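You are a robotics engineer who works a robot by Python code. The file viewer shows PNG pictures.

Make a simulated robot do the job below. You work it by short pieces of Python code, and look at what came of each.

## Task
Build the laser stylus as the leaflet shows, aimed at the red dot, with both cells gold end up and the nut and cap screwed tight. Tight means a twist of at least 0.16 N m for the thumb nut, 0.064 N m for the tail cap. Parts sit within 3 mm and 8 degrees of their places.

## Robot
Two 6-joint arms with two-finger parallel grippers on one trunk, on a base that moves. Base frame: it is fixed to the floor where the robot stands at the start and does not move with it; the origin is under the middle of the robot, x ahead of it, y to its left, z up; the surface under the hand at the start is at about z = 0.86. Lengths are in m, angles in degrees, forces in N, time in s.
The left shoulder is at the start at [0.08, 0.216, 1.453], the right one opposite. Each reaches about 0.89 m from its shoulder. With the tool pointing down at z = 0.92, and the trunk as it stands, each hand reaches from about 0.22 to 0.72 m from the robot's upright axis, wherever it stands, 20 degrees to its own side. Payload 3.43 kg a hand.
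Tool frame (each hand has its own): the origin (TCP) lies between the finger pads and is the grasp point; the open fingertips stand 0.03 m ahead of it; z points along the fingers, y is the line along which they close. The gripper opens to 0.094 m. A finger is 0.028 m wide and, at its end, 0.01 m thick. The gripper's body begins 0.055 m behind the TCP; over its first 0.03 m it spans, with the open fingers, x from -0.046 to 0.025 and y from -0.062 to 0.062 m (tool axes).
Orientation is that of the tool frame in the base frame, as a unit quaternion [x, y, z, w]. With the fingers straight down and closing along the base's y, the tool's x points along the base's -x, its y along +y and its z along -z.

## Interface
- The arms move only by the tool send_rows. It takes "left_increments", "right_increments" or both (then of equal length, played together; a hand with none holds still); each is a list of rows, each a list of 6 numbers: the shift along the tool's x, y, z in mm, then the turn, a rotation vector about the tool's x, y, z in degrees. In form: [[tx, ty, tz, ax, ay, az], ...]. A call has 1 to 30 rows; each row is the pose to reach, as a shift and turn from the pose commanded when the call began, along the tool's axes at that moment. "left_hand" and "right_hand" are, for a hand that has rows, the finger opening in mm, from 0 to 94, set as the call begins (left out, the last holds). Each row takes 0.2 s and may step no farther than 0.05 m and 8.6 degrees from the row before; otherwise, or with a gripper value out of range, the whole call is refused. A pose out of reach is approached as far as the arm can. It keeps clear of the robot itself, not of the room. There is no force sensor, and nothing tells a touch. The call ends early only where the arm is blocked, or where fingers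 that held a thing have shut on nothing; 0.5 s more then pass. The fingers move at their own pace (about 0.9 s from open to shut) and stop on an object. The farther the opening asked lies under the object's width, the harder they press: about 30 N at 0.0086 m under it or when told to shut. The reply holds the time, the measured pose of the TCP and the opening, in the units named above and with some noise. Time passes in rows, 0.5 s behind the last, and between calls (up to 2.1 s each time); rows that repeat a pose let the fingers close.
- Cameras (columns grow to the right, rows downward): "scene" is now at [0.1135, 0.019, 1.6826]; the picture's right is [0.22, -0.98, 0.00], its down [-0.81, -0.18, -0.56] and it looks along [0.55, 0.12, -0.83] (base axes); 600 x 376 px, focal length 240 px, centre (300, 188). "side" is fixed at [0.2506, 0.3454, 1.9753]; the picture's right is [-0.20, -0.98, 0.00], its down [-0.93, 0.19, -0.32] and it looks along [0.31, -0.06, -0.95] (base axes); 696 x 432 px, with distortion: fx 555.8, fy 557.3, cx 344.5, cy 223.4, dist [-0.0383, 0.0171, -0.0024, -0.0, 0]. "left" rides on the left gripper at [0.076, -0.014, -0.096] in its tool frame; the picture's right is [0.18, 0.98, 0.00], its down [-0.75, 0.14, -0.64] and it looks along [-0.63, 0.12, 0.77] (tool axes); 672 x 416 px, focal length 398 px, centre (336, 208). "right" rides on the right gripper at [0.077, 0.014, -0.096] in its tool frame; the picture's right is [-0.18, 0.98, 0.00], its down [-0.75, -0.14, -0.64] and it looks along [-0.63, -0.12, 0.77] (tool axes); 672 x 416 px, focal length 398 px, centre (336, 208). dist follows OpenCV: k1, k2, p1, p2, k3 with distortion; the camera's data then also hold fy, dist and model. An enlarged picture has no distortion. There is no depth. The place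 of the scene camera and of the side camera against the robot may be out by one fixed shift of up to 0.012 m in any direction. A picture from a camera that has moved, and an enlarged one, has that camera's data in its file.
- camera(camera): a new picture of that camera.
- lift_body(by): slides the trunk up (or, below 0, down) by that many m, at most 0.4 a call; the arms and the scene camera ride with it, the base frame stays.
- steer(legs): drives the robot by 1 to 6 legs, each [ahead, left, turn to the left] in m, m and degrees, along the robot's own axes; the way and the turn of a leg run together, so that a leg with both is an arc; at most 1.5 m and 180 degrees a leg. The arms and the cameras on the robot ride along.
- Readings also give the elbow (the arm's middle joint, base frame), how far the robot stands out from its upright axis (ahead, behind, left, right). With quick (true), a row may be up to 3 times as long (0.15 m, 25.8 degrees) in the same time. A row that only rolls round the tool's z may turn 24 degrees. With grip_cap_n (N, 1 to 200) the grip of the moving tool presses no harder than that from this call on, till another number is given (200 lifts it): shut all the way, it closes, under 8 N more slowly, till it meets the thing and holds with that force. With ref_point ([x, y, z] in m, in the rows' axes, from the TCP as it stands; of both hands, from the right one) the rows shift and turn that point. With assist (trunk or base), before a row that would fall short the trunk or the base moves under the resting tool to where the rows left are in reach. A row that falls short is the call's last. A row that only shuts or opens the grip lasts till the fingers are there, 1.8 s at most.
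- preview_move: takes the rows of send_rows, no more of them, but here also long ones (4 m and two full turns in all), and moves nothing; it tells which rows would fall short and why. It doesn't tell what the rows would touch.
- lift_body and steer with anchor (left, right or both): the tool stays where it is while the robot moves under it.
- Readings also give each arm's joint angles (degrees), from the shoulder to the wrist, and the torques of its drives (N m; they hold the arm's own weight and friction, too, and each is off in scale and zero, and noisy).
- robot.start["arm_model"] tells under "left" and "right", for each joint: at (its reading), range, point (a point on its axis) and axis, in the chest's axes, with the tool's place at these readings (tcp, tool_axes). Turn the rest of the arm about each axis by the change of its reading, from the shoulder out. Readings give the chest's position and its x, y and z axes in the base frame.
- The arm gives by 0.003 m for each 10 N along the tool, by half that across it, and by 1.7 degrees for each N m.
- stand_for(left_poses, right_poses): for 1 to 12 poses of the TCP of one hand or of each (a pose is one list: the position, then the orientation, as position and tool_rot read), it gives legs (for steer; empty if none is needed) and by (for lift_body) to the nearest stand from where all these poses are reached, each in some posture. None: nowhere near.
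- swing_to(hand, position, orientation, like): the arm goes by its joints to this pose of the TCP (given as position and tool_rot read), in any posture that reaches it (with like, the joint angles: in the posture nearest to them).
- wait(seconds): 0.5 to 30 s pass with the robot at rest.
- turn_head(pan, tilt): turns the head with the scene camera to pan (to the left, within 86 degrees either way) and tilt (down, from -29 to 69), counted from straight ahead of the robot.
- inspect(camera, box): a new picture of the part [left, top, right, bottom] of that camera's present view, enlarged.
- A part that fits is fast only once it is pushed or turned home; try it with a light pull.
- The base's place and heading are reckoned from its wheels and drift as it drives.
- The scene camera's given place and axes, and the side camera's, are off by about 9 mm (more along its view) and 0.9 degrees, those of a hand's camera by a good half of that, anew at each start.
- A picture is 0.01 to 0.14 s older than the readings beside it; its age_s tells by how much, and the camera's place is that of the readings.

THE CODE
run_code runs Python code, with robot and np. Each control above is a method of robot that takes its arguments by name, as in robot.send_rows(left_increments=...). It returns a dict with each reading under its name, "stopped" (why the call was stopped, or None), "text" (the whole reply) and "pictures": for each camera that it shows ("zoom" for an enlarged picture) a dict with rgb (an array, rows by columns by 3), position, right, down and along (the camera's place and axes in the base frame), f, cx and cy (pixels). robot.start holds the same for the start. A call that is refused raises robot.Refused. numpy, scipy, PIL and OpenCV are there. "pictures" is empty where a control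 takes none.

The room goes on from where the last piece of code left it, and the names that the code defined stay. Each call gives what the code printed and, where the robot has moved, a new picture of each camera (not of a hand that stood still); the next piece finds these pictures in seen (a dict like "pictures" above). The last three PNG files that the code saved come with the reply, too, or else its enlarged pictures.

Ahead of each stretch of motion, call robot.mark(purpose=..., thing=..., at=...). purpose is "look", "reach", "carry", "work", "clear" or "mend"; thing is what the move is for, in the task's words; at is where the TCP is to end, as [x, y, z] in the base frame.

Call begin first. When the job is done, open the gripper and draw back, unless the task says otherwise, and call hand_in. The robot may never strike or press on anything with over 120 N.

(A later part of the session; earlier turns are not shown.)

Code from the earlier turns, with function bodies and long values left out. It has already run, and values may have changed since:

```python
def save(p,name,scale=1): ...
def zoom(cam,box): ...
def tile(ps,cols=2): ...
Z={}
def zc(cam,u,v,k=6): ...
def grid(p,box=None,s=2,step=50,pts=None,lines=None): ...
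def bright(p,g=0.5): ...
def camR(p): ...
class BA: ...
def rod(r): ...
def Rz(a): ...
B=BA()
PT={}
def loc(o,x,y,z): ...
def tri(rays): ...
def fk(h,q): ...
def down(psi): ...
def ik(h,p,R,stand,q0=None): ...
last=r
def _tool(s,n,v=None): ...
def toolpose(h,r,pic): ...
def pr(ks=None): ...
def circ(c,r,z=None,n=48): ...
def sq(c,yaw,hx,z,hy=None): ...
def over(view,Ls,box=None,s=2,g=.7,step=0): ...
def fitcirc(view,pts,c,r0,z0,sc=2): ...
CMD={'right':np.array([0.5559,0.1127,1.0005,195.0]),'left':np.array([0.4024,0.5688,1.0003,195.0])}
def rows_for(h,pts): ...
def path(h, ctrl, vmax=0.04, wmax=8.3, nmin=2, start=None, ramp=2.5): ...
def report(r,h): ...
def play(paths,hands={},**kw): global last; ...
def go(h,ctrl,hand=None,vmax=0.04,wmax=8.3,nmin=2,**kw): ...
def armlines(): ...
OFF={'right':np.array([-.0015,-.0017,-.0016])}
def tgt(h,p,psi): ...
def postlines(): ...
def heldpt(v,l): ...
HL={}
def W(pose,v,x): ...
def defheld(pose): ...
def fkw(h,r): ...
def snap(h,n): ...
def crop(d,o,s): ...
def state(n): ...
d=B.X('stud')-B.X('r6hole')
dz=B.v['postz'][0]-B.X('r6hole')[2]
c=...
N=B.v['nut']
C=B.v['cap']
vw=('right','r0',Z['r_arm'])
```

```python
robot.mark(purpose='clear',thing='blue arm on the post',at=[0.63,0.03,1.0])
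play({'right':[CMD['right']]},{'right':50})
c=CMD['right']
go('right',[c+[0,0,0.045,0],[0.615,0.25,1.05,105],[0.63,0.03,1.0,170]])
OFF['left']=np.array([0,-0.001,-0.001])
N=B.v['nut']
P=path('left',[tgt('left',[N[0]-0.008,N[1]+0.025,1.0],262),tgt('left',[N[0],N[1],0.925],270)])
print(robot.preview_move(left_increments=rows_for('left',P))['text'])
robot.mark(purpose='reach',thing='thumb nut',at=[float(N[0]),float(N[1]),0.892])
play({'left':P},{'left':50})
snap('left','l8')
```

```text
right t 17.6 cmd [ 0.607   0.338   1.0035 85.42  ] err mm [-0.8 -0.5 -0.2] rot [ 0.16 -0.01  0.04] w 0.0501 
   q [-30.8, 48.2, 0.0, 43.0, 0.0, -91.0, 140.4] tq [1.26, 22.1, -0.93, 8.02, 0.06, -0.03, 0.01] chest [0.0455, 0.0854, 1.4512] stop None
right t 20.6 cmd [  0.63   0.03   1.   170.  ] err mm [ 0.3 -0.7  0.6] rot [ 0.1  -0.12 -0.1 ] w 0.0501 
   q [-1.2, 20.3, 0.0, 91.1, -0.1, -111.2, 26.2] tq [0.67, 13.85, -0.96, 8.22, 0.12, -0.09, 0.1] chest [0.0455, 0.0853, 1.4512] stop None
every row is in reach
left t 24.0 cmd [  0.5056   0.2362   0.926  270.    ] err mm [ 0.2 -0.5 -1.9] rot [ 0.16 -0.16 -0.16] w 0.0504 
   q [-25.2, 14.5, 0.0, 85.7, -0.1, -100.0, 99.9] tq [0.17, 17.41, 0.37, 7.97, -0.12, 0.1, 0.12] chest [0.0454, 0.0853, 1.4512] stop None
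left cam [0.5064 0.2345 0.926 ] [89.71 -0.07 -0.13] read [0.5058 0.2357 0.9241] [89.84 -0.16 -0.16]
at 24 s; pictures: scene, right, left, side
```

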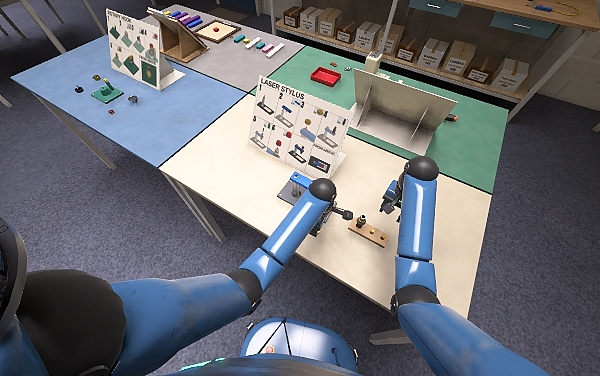

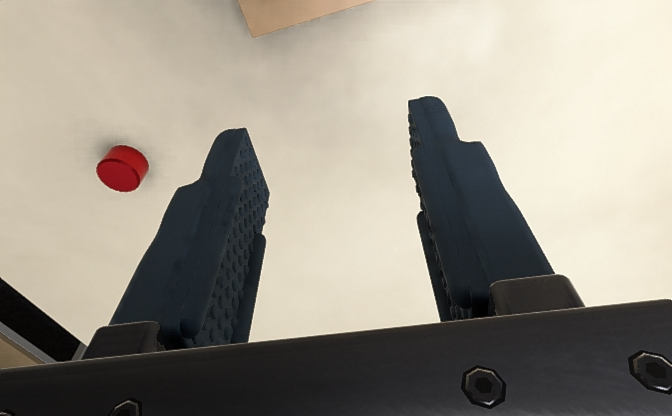

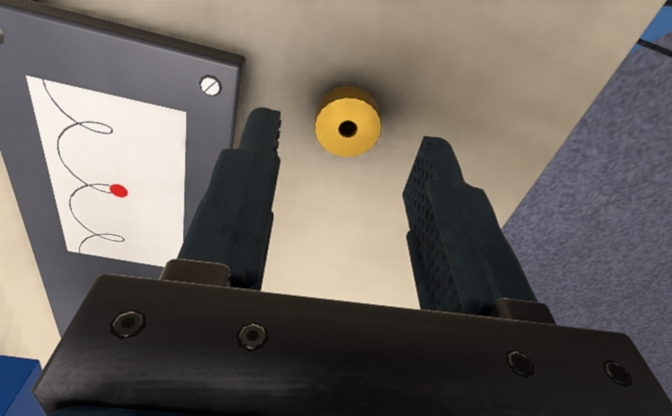

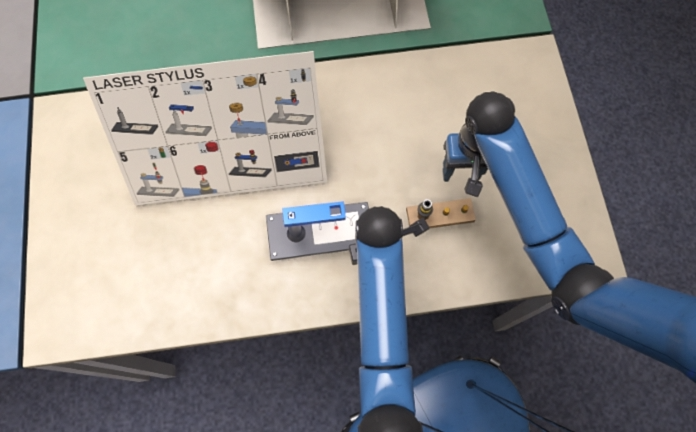

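```python
snap('right','r8'); p=robot.camera(camera='scene')['pictures']['scene']; B.addpose('c8',p['position'],camR(p))
Z['l8a']=zc('left',348,125,4); Z['l8b']=zoom('left',[0,60,320,260]); Z['r8a']=zc('right',122,168,5); Z['r8b']=zc('right',255,40,5); Z['c8']=zc('scene',305,188); Z['s8']=zc('side',315,222)
save(tile([grid(Z['l8a'],s=1),grid(Z['r8a'],s=1),grid(Z['r8b'],s=1)]),'a.png'); save(grid(Z['l8b']),'b.png'); save(tile([grid(Z['c8'],box=[100,50,500,300],s=3),grid(Z['s8'],box=[130,70,560,270],s=3)],1),'c.png')
```

```text
right cam [0.6293 0.0279 1.0013] [-10.05   0.04   0.02] read [0.6304 0.0288 1.0002] [-10.1    0.02   0.23]
at 24 s; pictures: a.png, b.png, c.png
```

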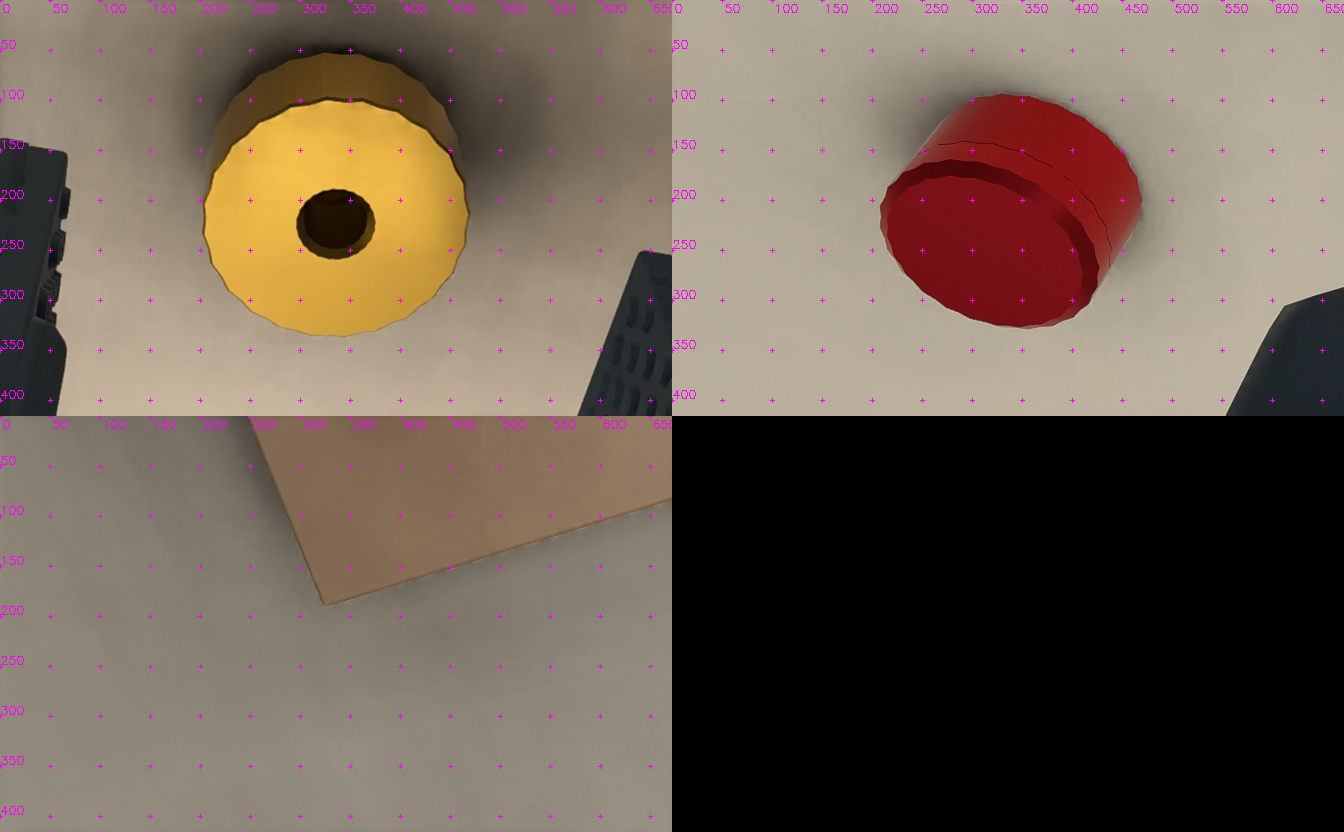

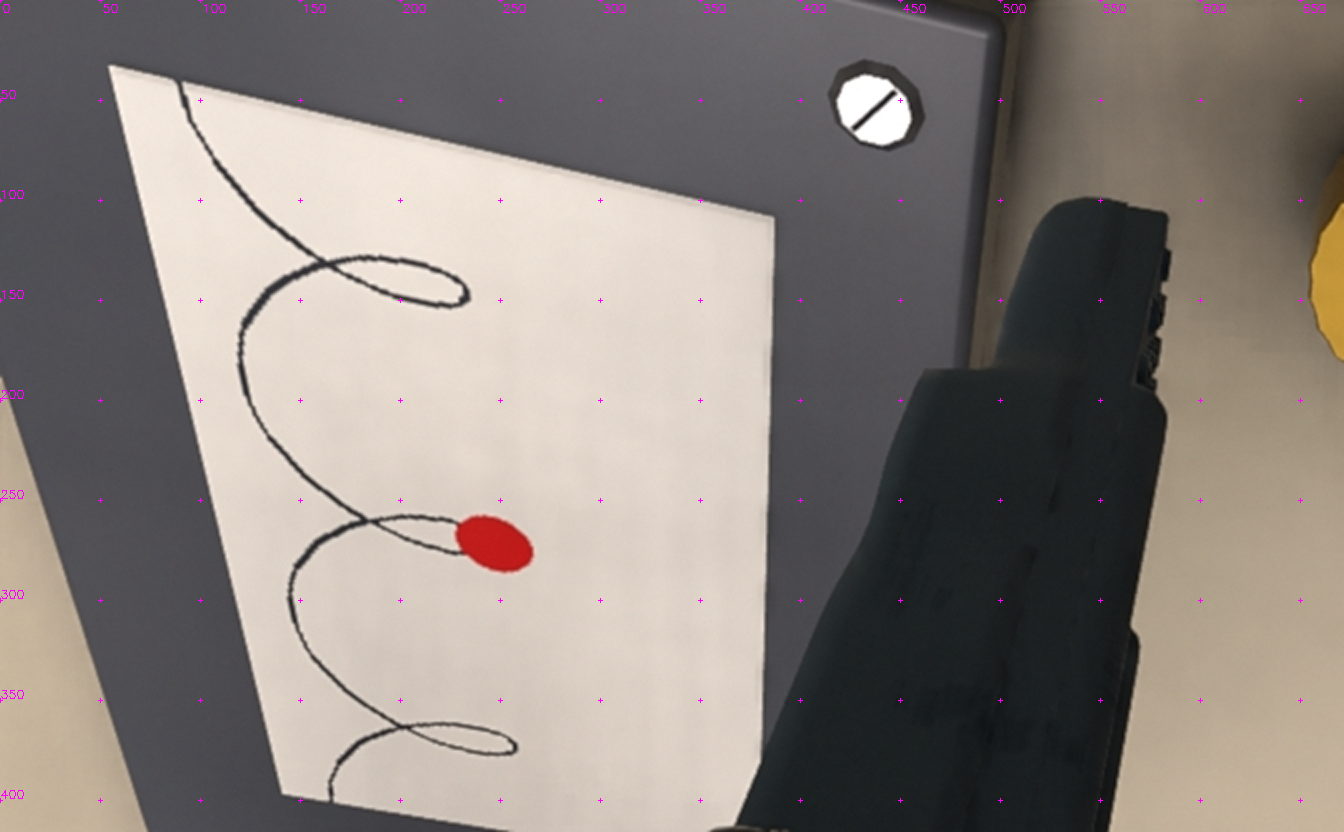

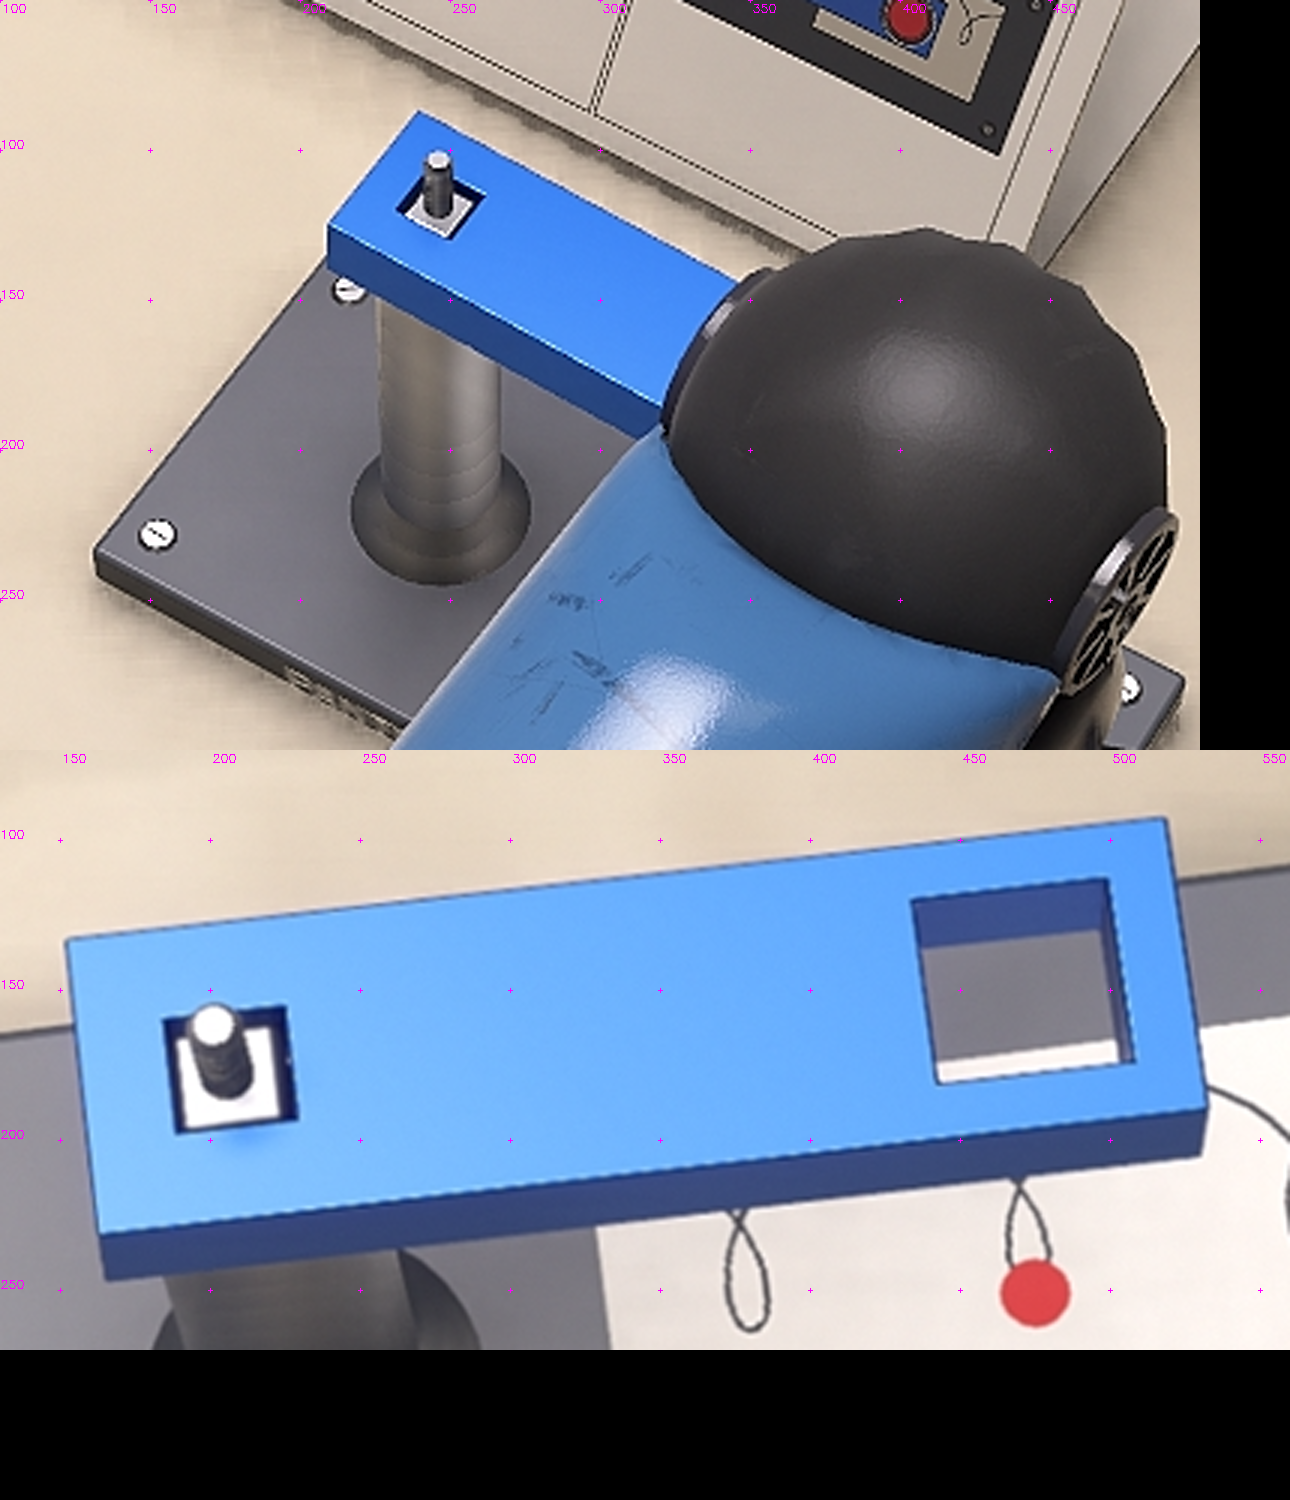

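```python
B.add(('left','l8',Z['l8a']),dict(nut=(336,225)),1,1)
B.add(('left','l8',Z['l8b']),dict(papFR=(108,65),papNR=(775,217),papFL=(282,794),dot=(494,544.5),x1=(404,727),scrNR=(874,111)),2,.7)
B.add(('right','r8',Z['r8a']),dict(cap=(314,254)),1,2); B.add(('right','r8',Z['r8b']),dict(rtFR=(324,190)),1,1.5)
B.add(('scene','c8',Z['c8']),crop(dict(stud=(438,160),scrNL=(157,533)),(100,50),3),1,.6)
B.solve(); pr(['nut','Cleft','zt','post','postz','cap','Pl8'])
pt,Rt=B.tool('l8'); OFF['left']=pt-CMD['left'][:3]; N=B.v['nut']; print(OFF['left'],'nut in tool',Rt.T@(N-pt))
go('left',[tgt('left',[N[0],N[1],B.v['zt'][0]+0.0328],270)],vmax=0.02)
play({'left':[CMD['left']]},{'left':0})
snap('left','l9'); Z['l9a']=zc('left',345,165,4); Z['l9b']=zoom('left',[0,80,320,280]); save(grid(Z['l9a']),'a.png'); save(grid(Z['l9b']),'b.png')
```

```text
cost 65.19082757474304 n 578 186
nut [0.5056 0.2352 0.8738] [0.0002 0.0002 0.0005]
Cleft [-0.0042 -0.0016 -0.0013  0.0031  0.0034  0.0015] [0.0003 0.0003 0.0004 0.0016 0.0016 0.0011]
zt [0.8589] [0.0005]
post [0.612  0.3731] [0.0002 0.0002]
postz [0.9689 0.9987] [0.0006 0.0005]
cap [ 0.6543 -0.1279  0.8757] [0.0004 0.0003 0.0006]
Pl8 [ 0.0006 -0.0005  0.0005 -0.0001 -0.0009  0.0004] [0.0002 0.0003 0.0003 0.0011 0.0011 0.001 ]
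[ 0.0011 -0.0016 -0.0004] nut in tool [-0.0005  0.0014  0.0518]
left t 25.2 cmd [  0.5044   0.2368   0.8921 270.    ] err mm [2.5 0.7 0.1] rot [ 0.08 -0.08 -0.16] w 0.0504 
   q [-25.0, 14.5, 0.0, 79.7, -0.2, -94.1, 99.7] tq [-0.33, 16.67, 0.0, 8.74, -0.05, 0.08, 0.21] chest [0.0455, 0.0852, 1.4512] stop None
left t 26.4 cmd [  0.5044   0.2368   0.8921 270.    ] err mm [ 2.2 -0.1 -0. ] rot [ 0.08 -0.08  0.16] w 0.0262 
   q [-24.9, 14.4, 0.0, 79.9, -0.1, -94.2, 100.0] tq [0.23, 16.77, -0.26, 8.47, -0.05, 0.15, 0.16] chest [0.0453, 0.0851, 1.4512] stop None
left cam [0.5075 0.238  0.8932] [90.08 -0.13 -0.11] read [0.5066 0.2367 0.8921] [90.16 -0.08 -0.08]
at 26 s; pictures: scene, left, side, a.png, b.png
```

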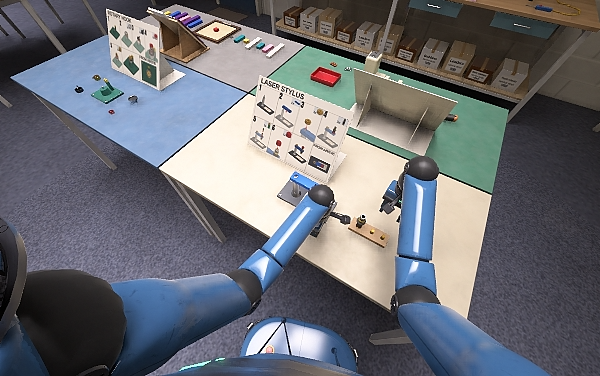

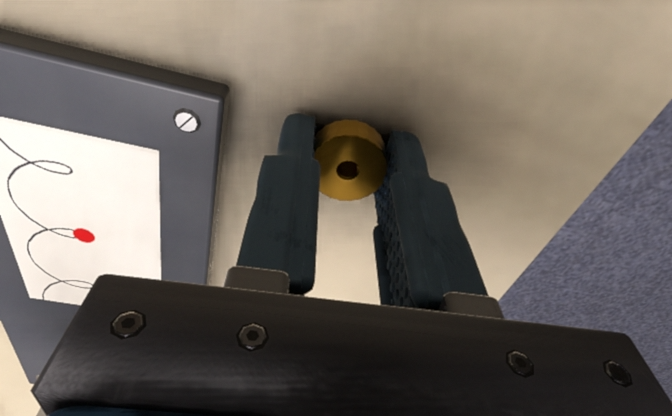

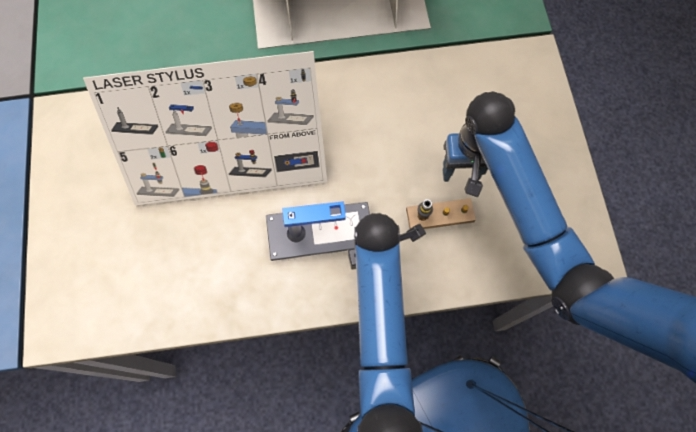

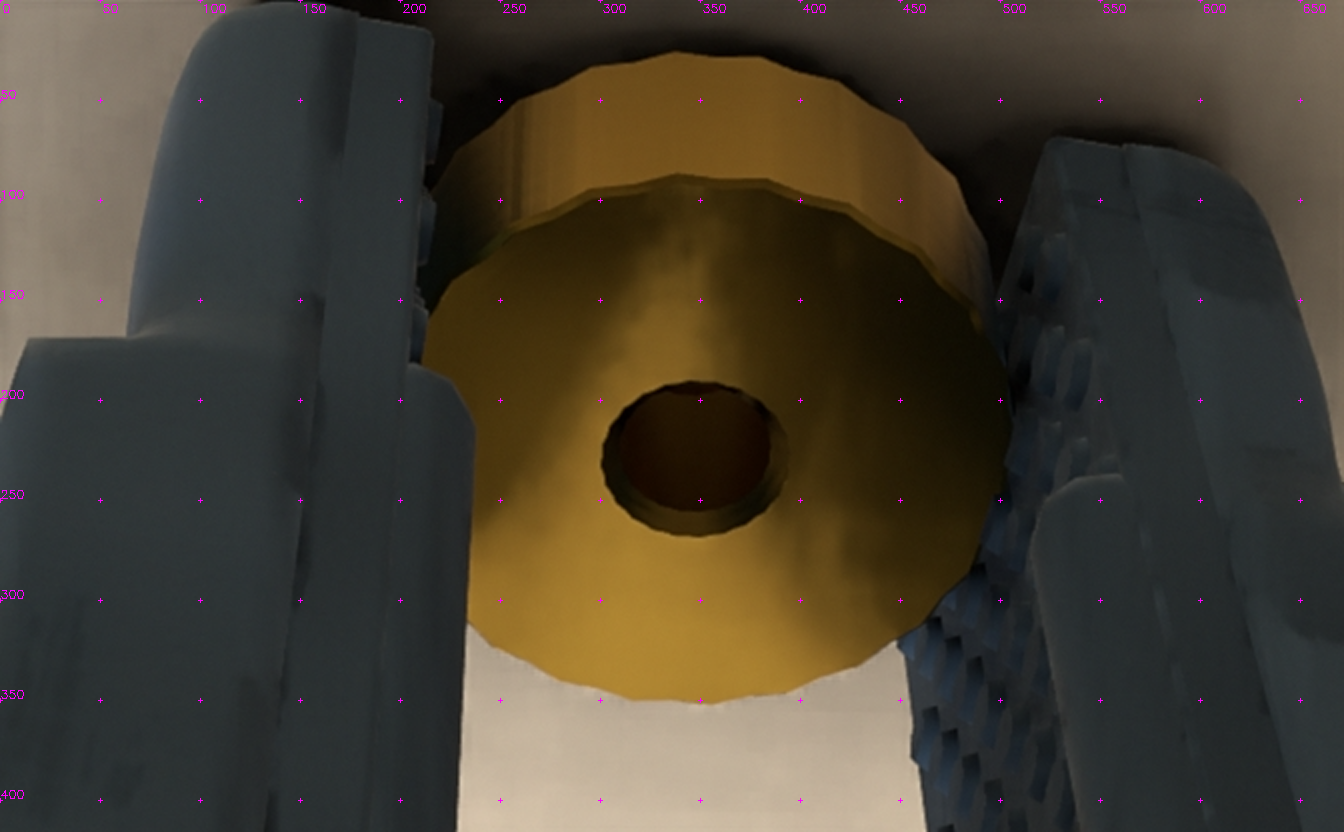

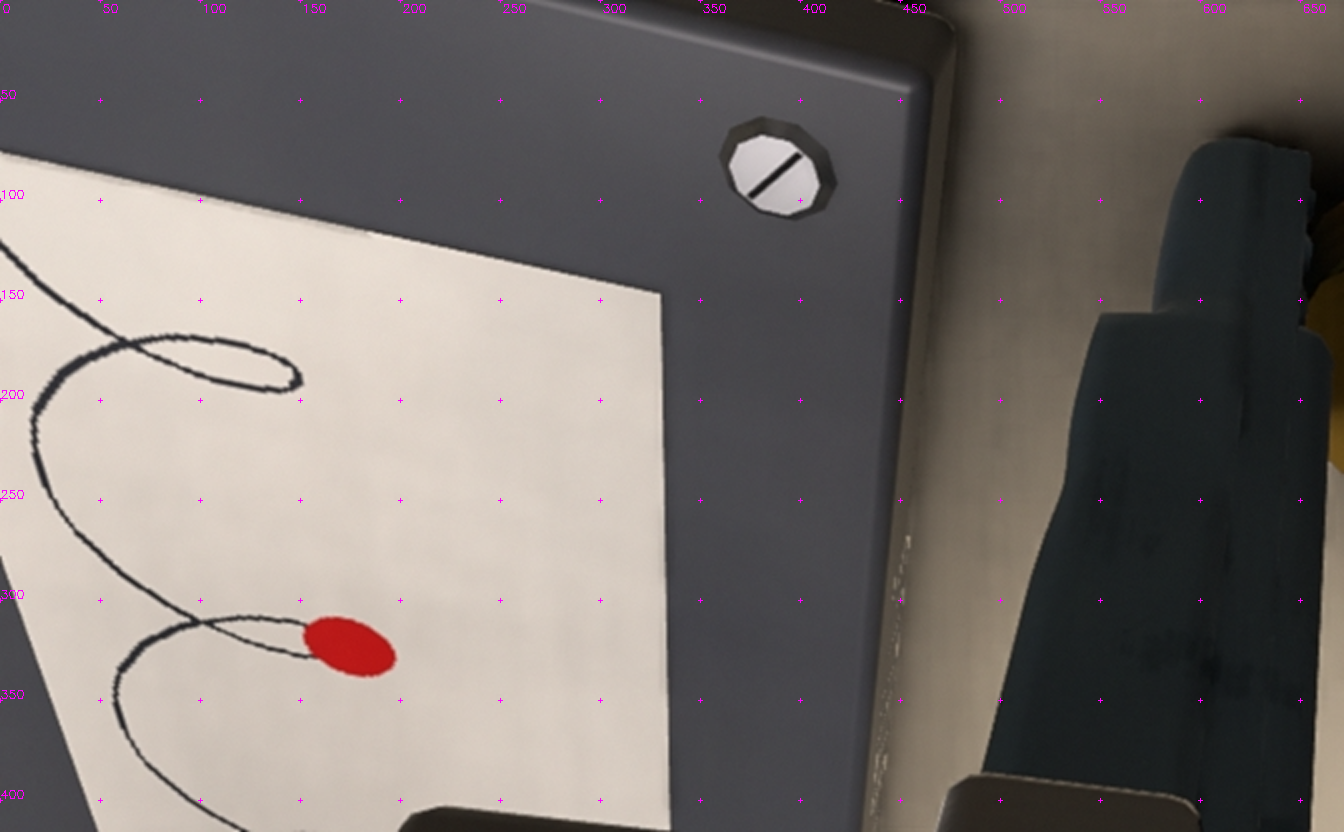

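```python
B.par('hnut',[0,0,0.019])
B.add(('left','tool',Z['l9a']),dict(hnut=(695,460)),2,1)
B.add(('left','l9',Z['l9b']),dict(papNR=(661,293),dot=(349.5,647),scrNR=(775,175.5)),2,.7)
B.cons.append(lambda v:(W('l9',v,v['hnut'])[2]-v['nut'][2])/0.0002)
B.solve(); pr(['hnut','Pl9','nut']); pt,Rt=B.tool('l9'); print(pt-CMD['left'][:3],W('l9',B.v,B.v['hnut']))
H=B.v['hnut']; save(over(('left','tool',Z['l9a']),[circ(H,.0139),circ(H,.0139,H[2]+.011),circ(H,.0041)]),'a.png')
```

```text
cost 67.21170205029225 n 593 195
hnut [0.0013 0.     0.0187] [0.0003 0.0002 0.0006]
Pl9 [ 0.0002 -0.0005 -0.0001  0.0001 -0.0002 -0.0002] [0.0002 0.0003 0.0003 0.0012 0.0012 0.0011]
nut [0.5055 0.2353 0.8739] [0.0002 0.0002 0.0005]
[ 0.0027 -0.      0.0005] [0.5072 0.2355 0.8739]
at 26 s; pictures: a.png
```

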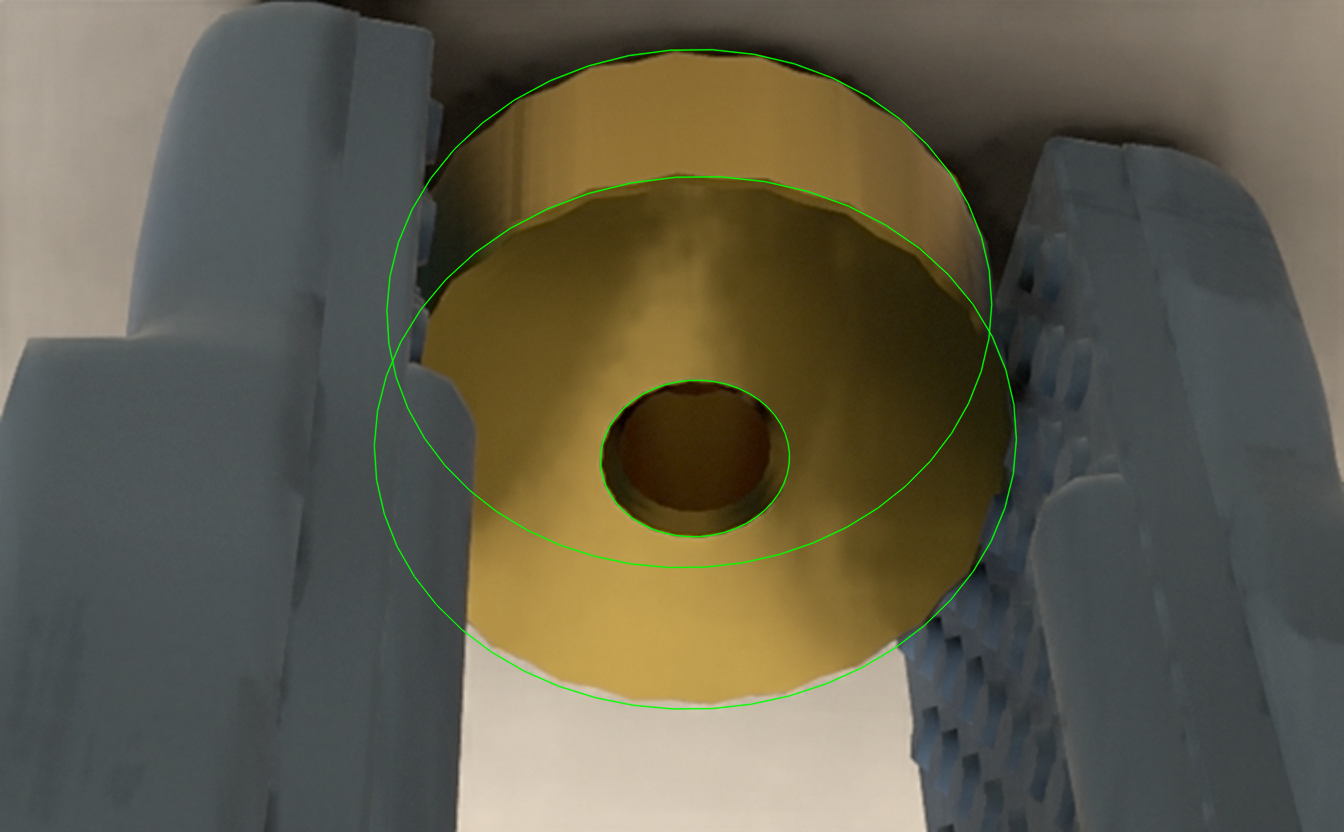

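```python
ST=(0.0457,0.0852,15.03,1.4515)
OFF['left']=np.array([0.002,-0.001,-0.0005])
psi=346; p=np.r_[B.v['post'],1.038]-down(psi)@np.r_[H[:2],0]; T=tgt('left',p,psi); c=CMD['left']
P=path('left',[c+[0,0,0.07,8],[0.54,0.31,1.028,315],T+[-0.008,-0.006,0.012,-2],T])
for x in P: print(x,ik('left',x[:3],down(x[3]),ST,last['left_joint angles'])[0])
tx=robot.preview_move(left_increments=rows_for('left',P))['text']; print(tx)
```

```text
[  0.5046   0.2373   0.9067 271.8321] [-25.   14.2   0.   82.8   0.  -97.  101.8]
[  0.5065   0.2411   0.9354 276.6579] [ -24.5   14.6    0.    87.4    0.  -102.   106.1]
[  0.5114   0.2513   0.9654 284.1843] [ -23.1   15.8    0.    91.1    0.  -107.   112.2]
[  0.5178   0.2643   0.9856 291.7395] [ -21.3   17.2    0.    92.8    0.  -110.   118. ]
[  0.525    0.2789   0.9999 299.2948] [ -19.4   18.7    0.    93.3    0.  -112.   123.7]
[  0.5335   0.2939   1.0123 306.8501] [ -17.5   20.4    0.    93.     0.  -113.4  129.3]
[  0.5437   0.309    1.0231 314.4053] [ -15.6   22.4    0.    92.     0.  -114.4  135. ]
[  0.5559   0.3241   1.0322 321.9606] [ -13.9   24.7    0.    90.     0.  -114.7  140.8]
[  0.5704   0.3393   1.0393 329.5159] [ -12.2   27.4    0.    87.     0.  -114.4  146.6]
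[  0.5865   0.3547   1.0439 337.0711] [ -10.6   30.3    0.    82.9    0.  -113.2  152.6]
[  0.6005   0.3676   1.044  343.1153] [  -9.3   32.8    0.    78.7    0.  -111.5  157.4]
[  0.6087   0.3746   1.0385 346.    ] [  -8.7   34.     0.    75.5    0.  -109.5  159.6]
every row is in reach
at 26 s; pictures: scene, side
```

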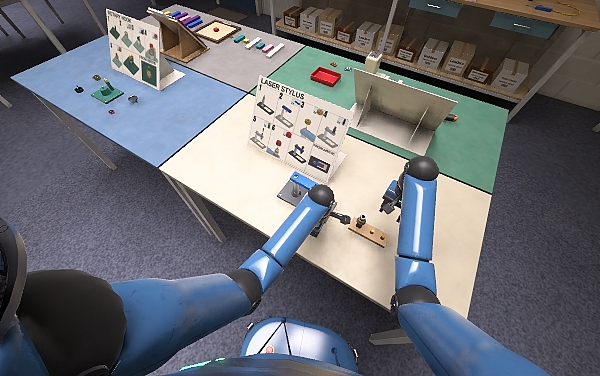

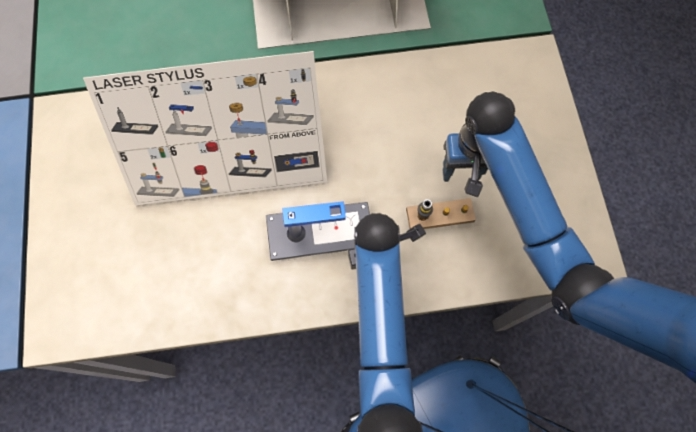

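```python
P=path('left',[c+[0,0,0.07,8],[0.54,0.312,1.022,315],T+[-0.008,-0.006,0.011,-2],T])
robot.mark(purpose='carry',thing='thumb nut onto the stud',at=[float(p[0]),float(p[1]),1.025])
play({'left':P})
snap('left','l10'); pc=robot.camera(camera='scene')['pictures']['scene']; B.addpose('c10',pc['position'],camR(pc))
Z['l10a']=zoom('left',[230,20,550,220]); Z['l10b']=zoom('left',[352,0,672,200]); Z['c10']=zc('scene',305,188); Z['s10']=zc('side',315,222)
save(grid(Z['l10a']),'a.png'); save(grid(Z['l10b']),'b.png'); save(tile([grid(Z['c10']),grid(Z['s10'])],1),'c.png')
```

```text
left t 29.3 cmd [  0.6087   0.3746   1.0385 346.    ] err mm [ 1.7 -1.2  0.4] rot [ 0.2  -0.26  0.11] w 0.0262 
   q [-8.8, 34.1, 0.0, 75.5, -0.2, -109.3, 159.9] tq [0.15, 24.57, -0.06, 8.25, -0.17, 0.1, 0.15] chest [0.0456, 0.0853, 1.4512] stop None
left cam [0.611  0.3719 1.0389] [166.06   0.26  -0.21] read [0.6104 0.3734 1.0389] [166.1    0.2   -0.26]
at 29 s; pictures: scene, left, side, a.png, b.png, c.png
```

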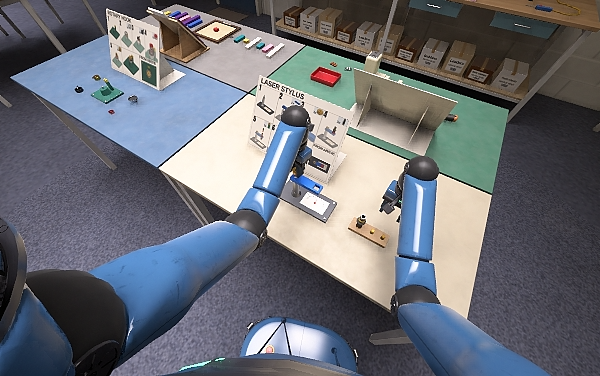

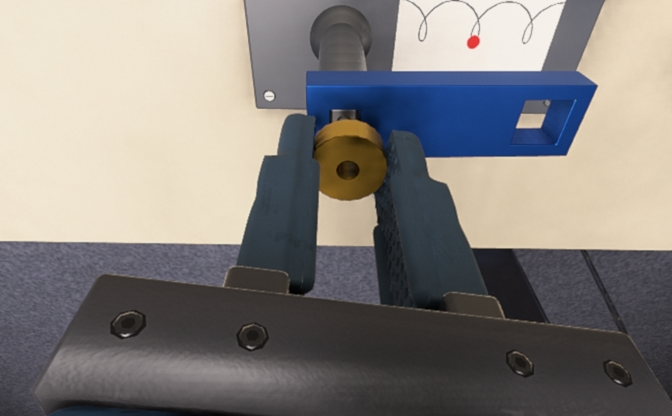

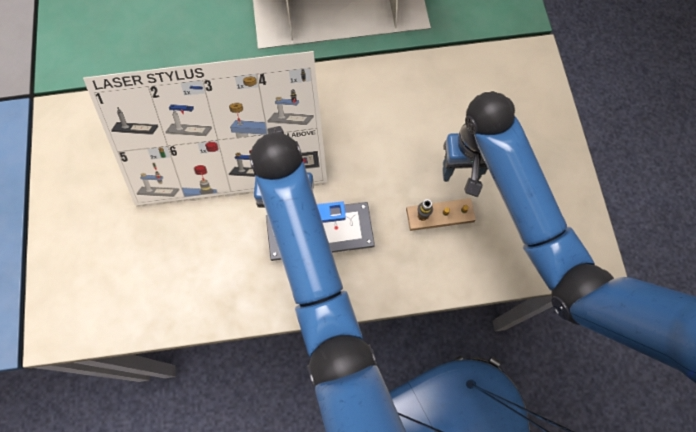

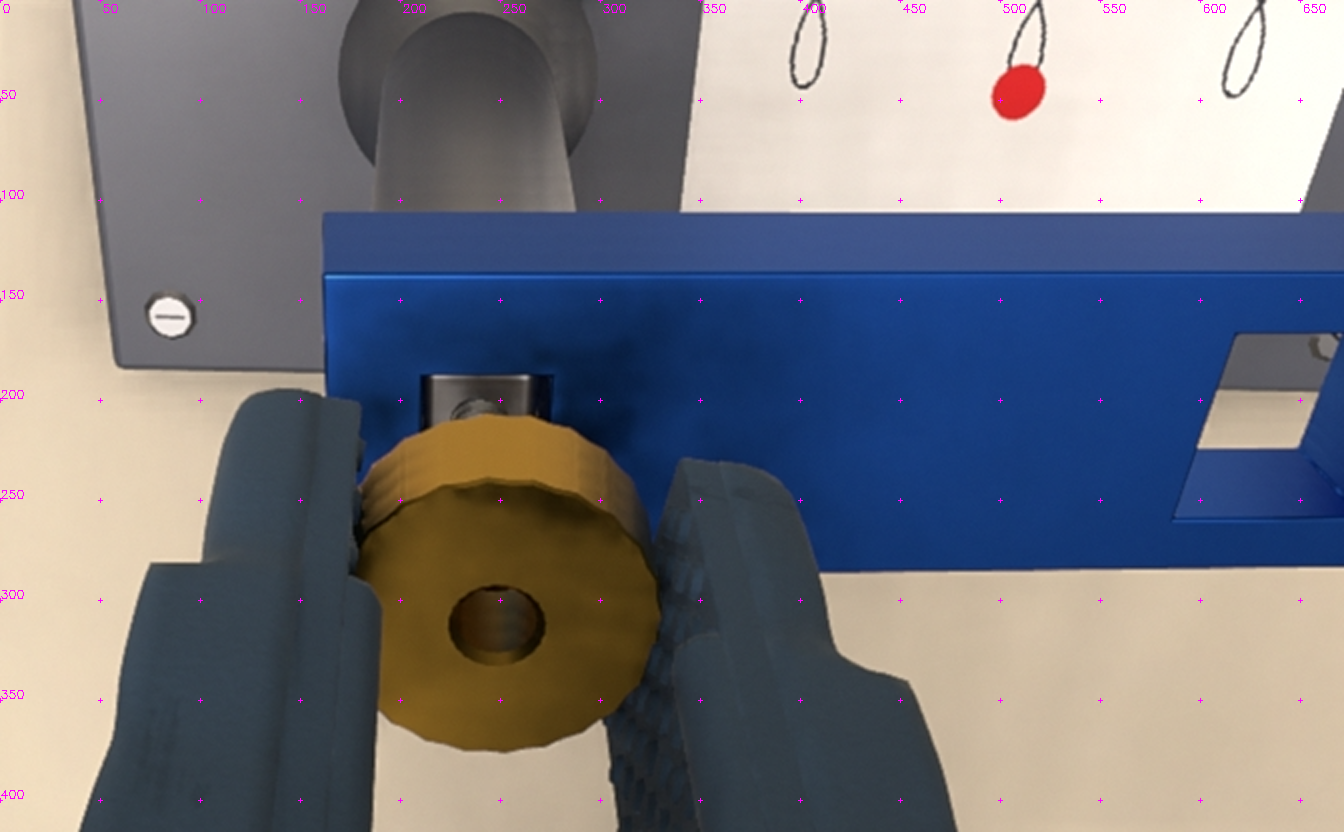

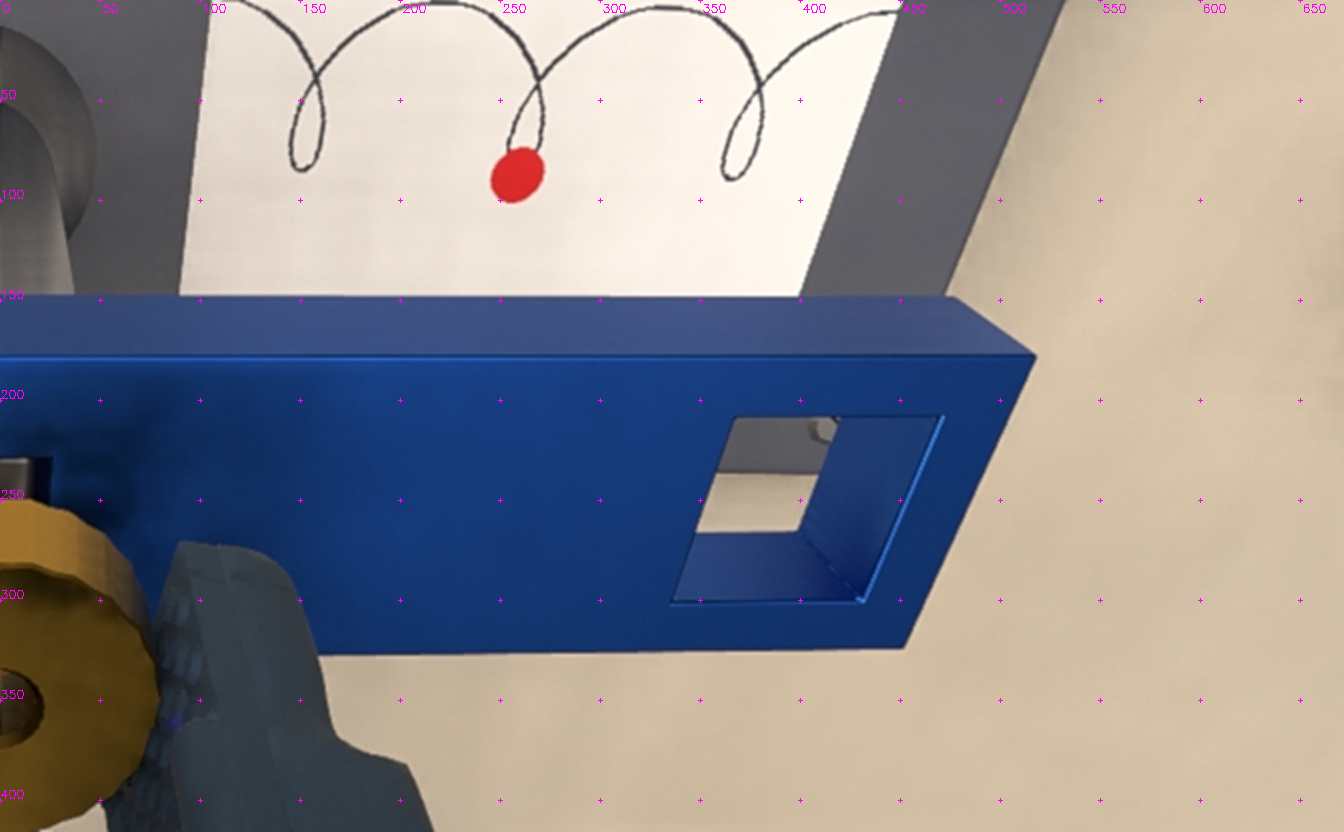

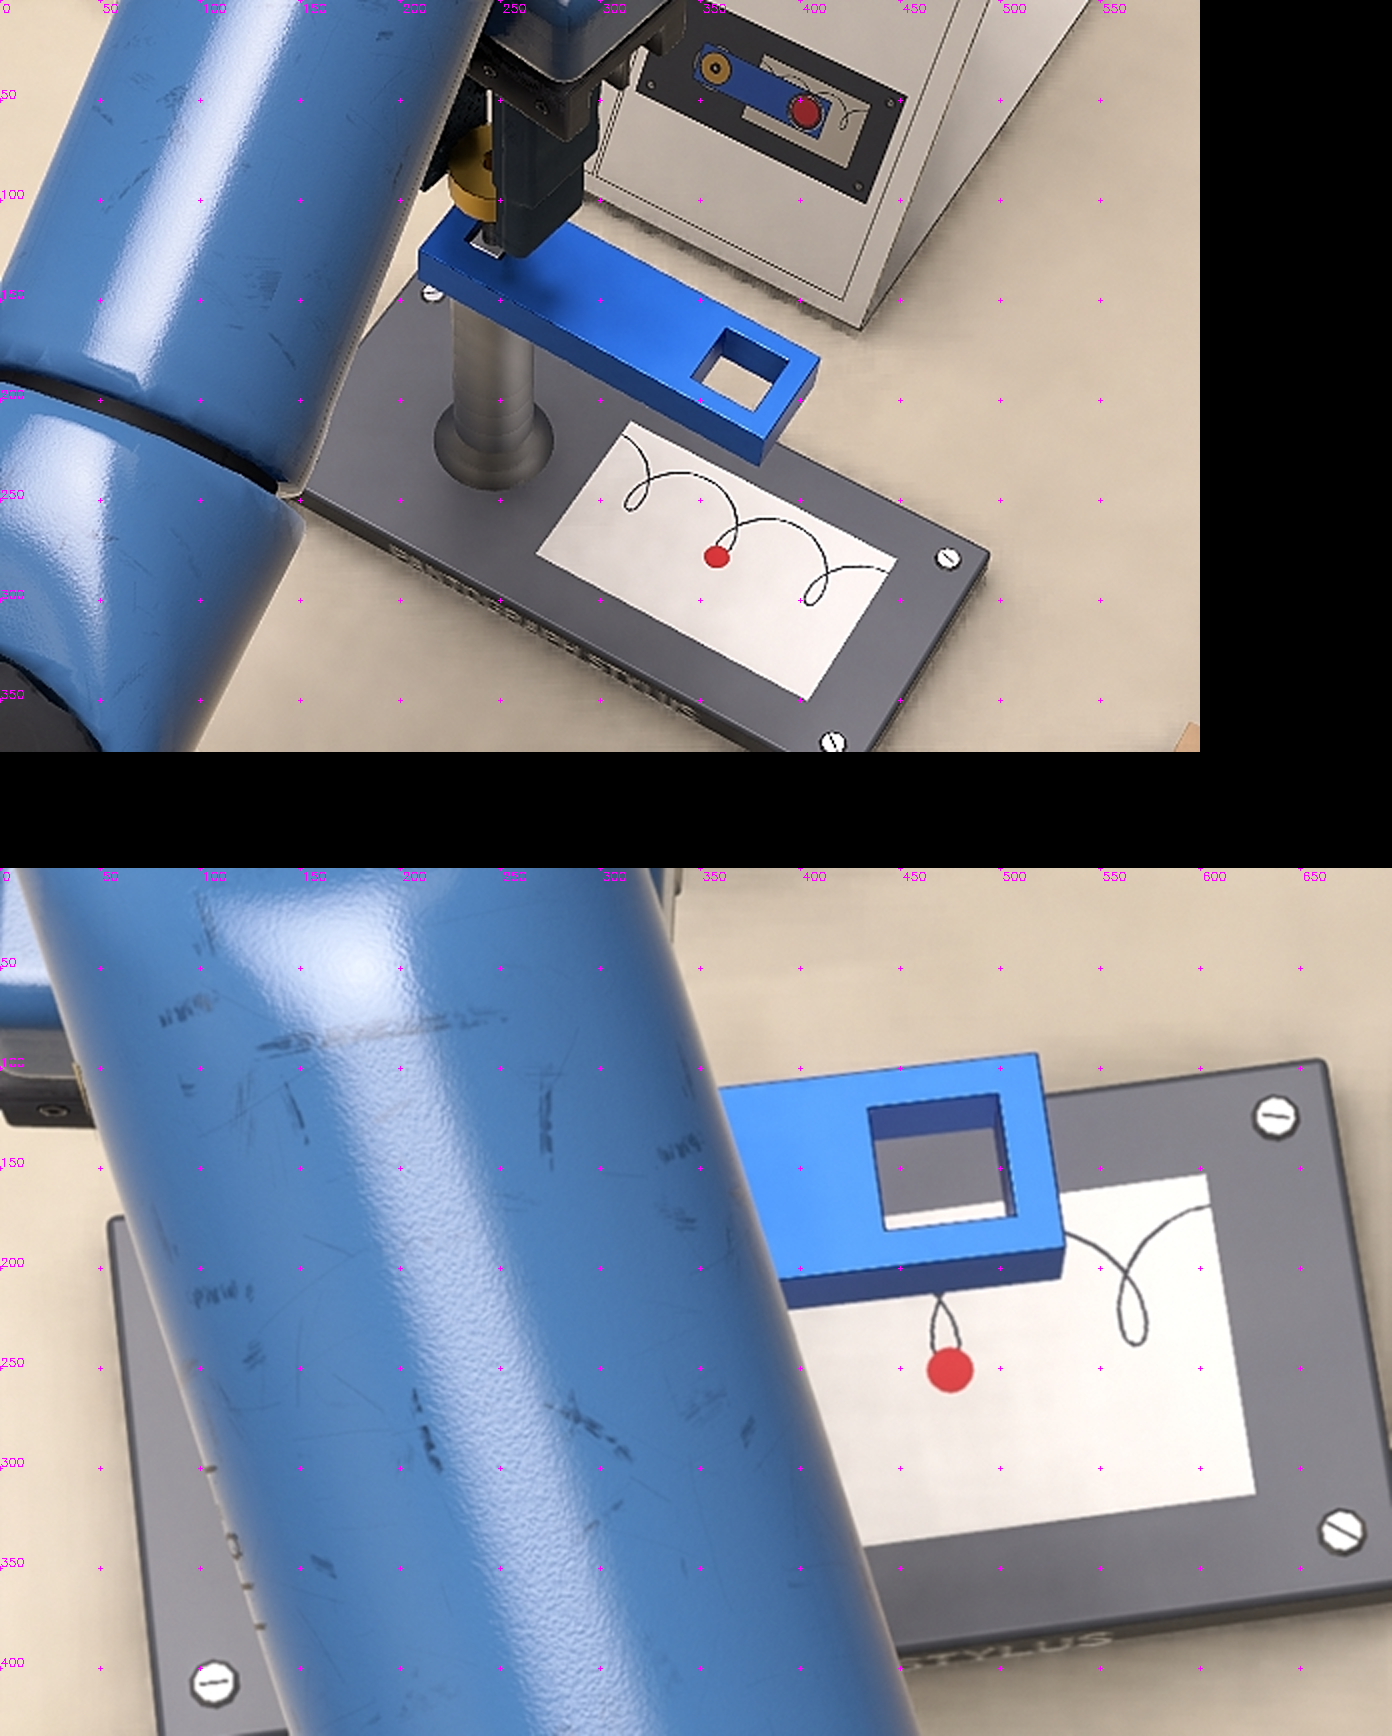

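```python
def defarm(m):
    B.par(m,np.r_[B.v['post'],B.v['postz'][0],0,0,0],np.array([.0005,.0005,.001,.05,.05,.05]))
    for k,f in HL.items(): PT[m+k]=lambda v,f=f:v[m][:3]+rod(v[m][3:])@Rz(v['base'][2]+np.pi)@(np.array(f(v))-[0,v['holes'][2],0])
HL['big']=lambda v:[0,v['holes'][0],v['armd'][2]]
defarm('m1')
def pre(p,d): return {p+k:x for k,x in d.items()}
B.add(('side',None,Z['s8']),pre('m1',crop(dict(atNR=(65,190),atFR=(99,485),abFR=(104,531),atNL=(1167,66),atFL=(1208,358),abFL=(1201,407),shNR=(162,269),shNL=(287,255),shFL=(299,370),shFR=(175,385),bhNR=(910,150),bhNL=(1110,127),bhFL=(1137,313),bhFR=(935,337)),(130,70),3)),1,.6)
B.add(('scene','c8',Z['c8']),pre('m1',crop(dict(atNR=(419,111),atFR=(328,224),abFR=(328,268),shFR=(395,209),shFL=(451,240),shNL=(488,195)),(100,50),3)),1,.6)
B.add(('scene','c10',Z['c10']),{**pre('m1',dict(atNL=(821,358),atFL=(765,438),abFL=(759,465),bhNR=(726,327),bhNL=(790,361),bhFL=(754,413),bhFR=(690,378))),**dict(papFL=(631,421),papFR=(897,559),papNR=(807,701),papNL=(536,553),dot=(716,556.5),scrFR=(948,557))},2,.7)
B.add(('left','l10',Z['l10a']),{**pre('m1',dict(atNR=(324,275),abNR=(324,212),shNR=(419,373),shNL=(555,373))),**dict(scrNL=(170,317),dot=(1019,92))},2,.7)
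B.add(('left','tool',Z['l10a']),dict(hnut=(497,626)),2,.7)
B.add(('left','l10',Z['l10b']),{**pre('m1',dict(atNL=(1037,355),abNL=(954,296),atFL=(904,648),bhNR=(735,415),bhNL=(947,414),bhFL=(865,603),bhFR=(669,604))),'x1':(316,76)},2,.7)
B.solve(); pr(['m1','hnut','Pl10','post','postz','zt','nut'])
def nutstate(n):
    pt,Rt=B.tool(n); nb=W(n,B.v,B.v['hnut']+[0,0,B.v['nut'][2]-B.v['zt'][0]]); print('nut bottom - stud',(nb-B.X('stud'))*1000,'off',(pt-CMD['left'][:3])*1000); return nb-B.X('stud')
d=nutstate('l10')
```

```text
cost 84.14111253285732 n 707 213
m1 [ 0.6117  0.3735  0.9695  0.0539 -0.0032 -0.0014] [0.0002 0.0002 0.0004 0.0022 0.0044 0.001 ]
hnut [0.0014 0.     0.0187] [0.0003 0.0002 0.0005]
Pl10 [ 0.0005 -0.0001  0.0005 -0.0005  0.0003  0.0003] [0.0002 0.0002 0.0003 0.001  0.0011 0.0011]
post [0.6119 0.3732] [0.0002 0.0002]
postz [0.9688 0.9986] [0.0006 0.0004]
zt [0.8589] [0.0004]
nut [0.5055 0.2353 0.8738] [0.0002 0.0002 0.0004]
nut bottom - stud [ 0.8029 -0.855   7.0928] off [ 2.536  -1.9846  0.854 ]
at 29 s; pictures: none, as the robot has not moved
```

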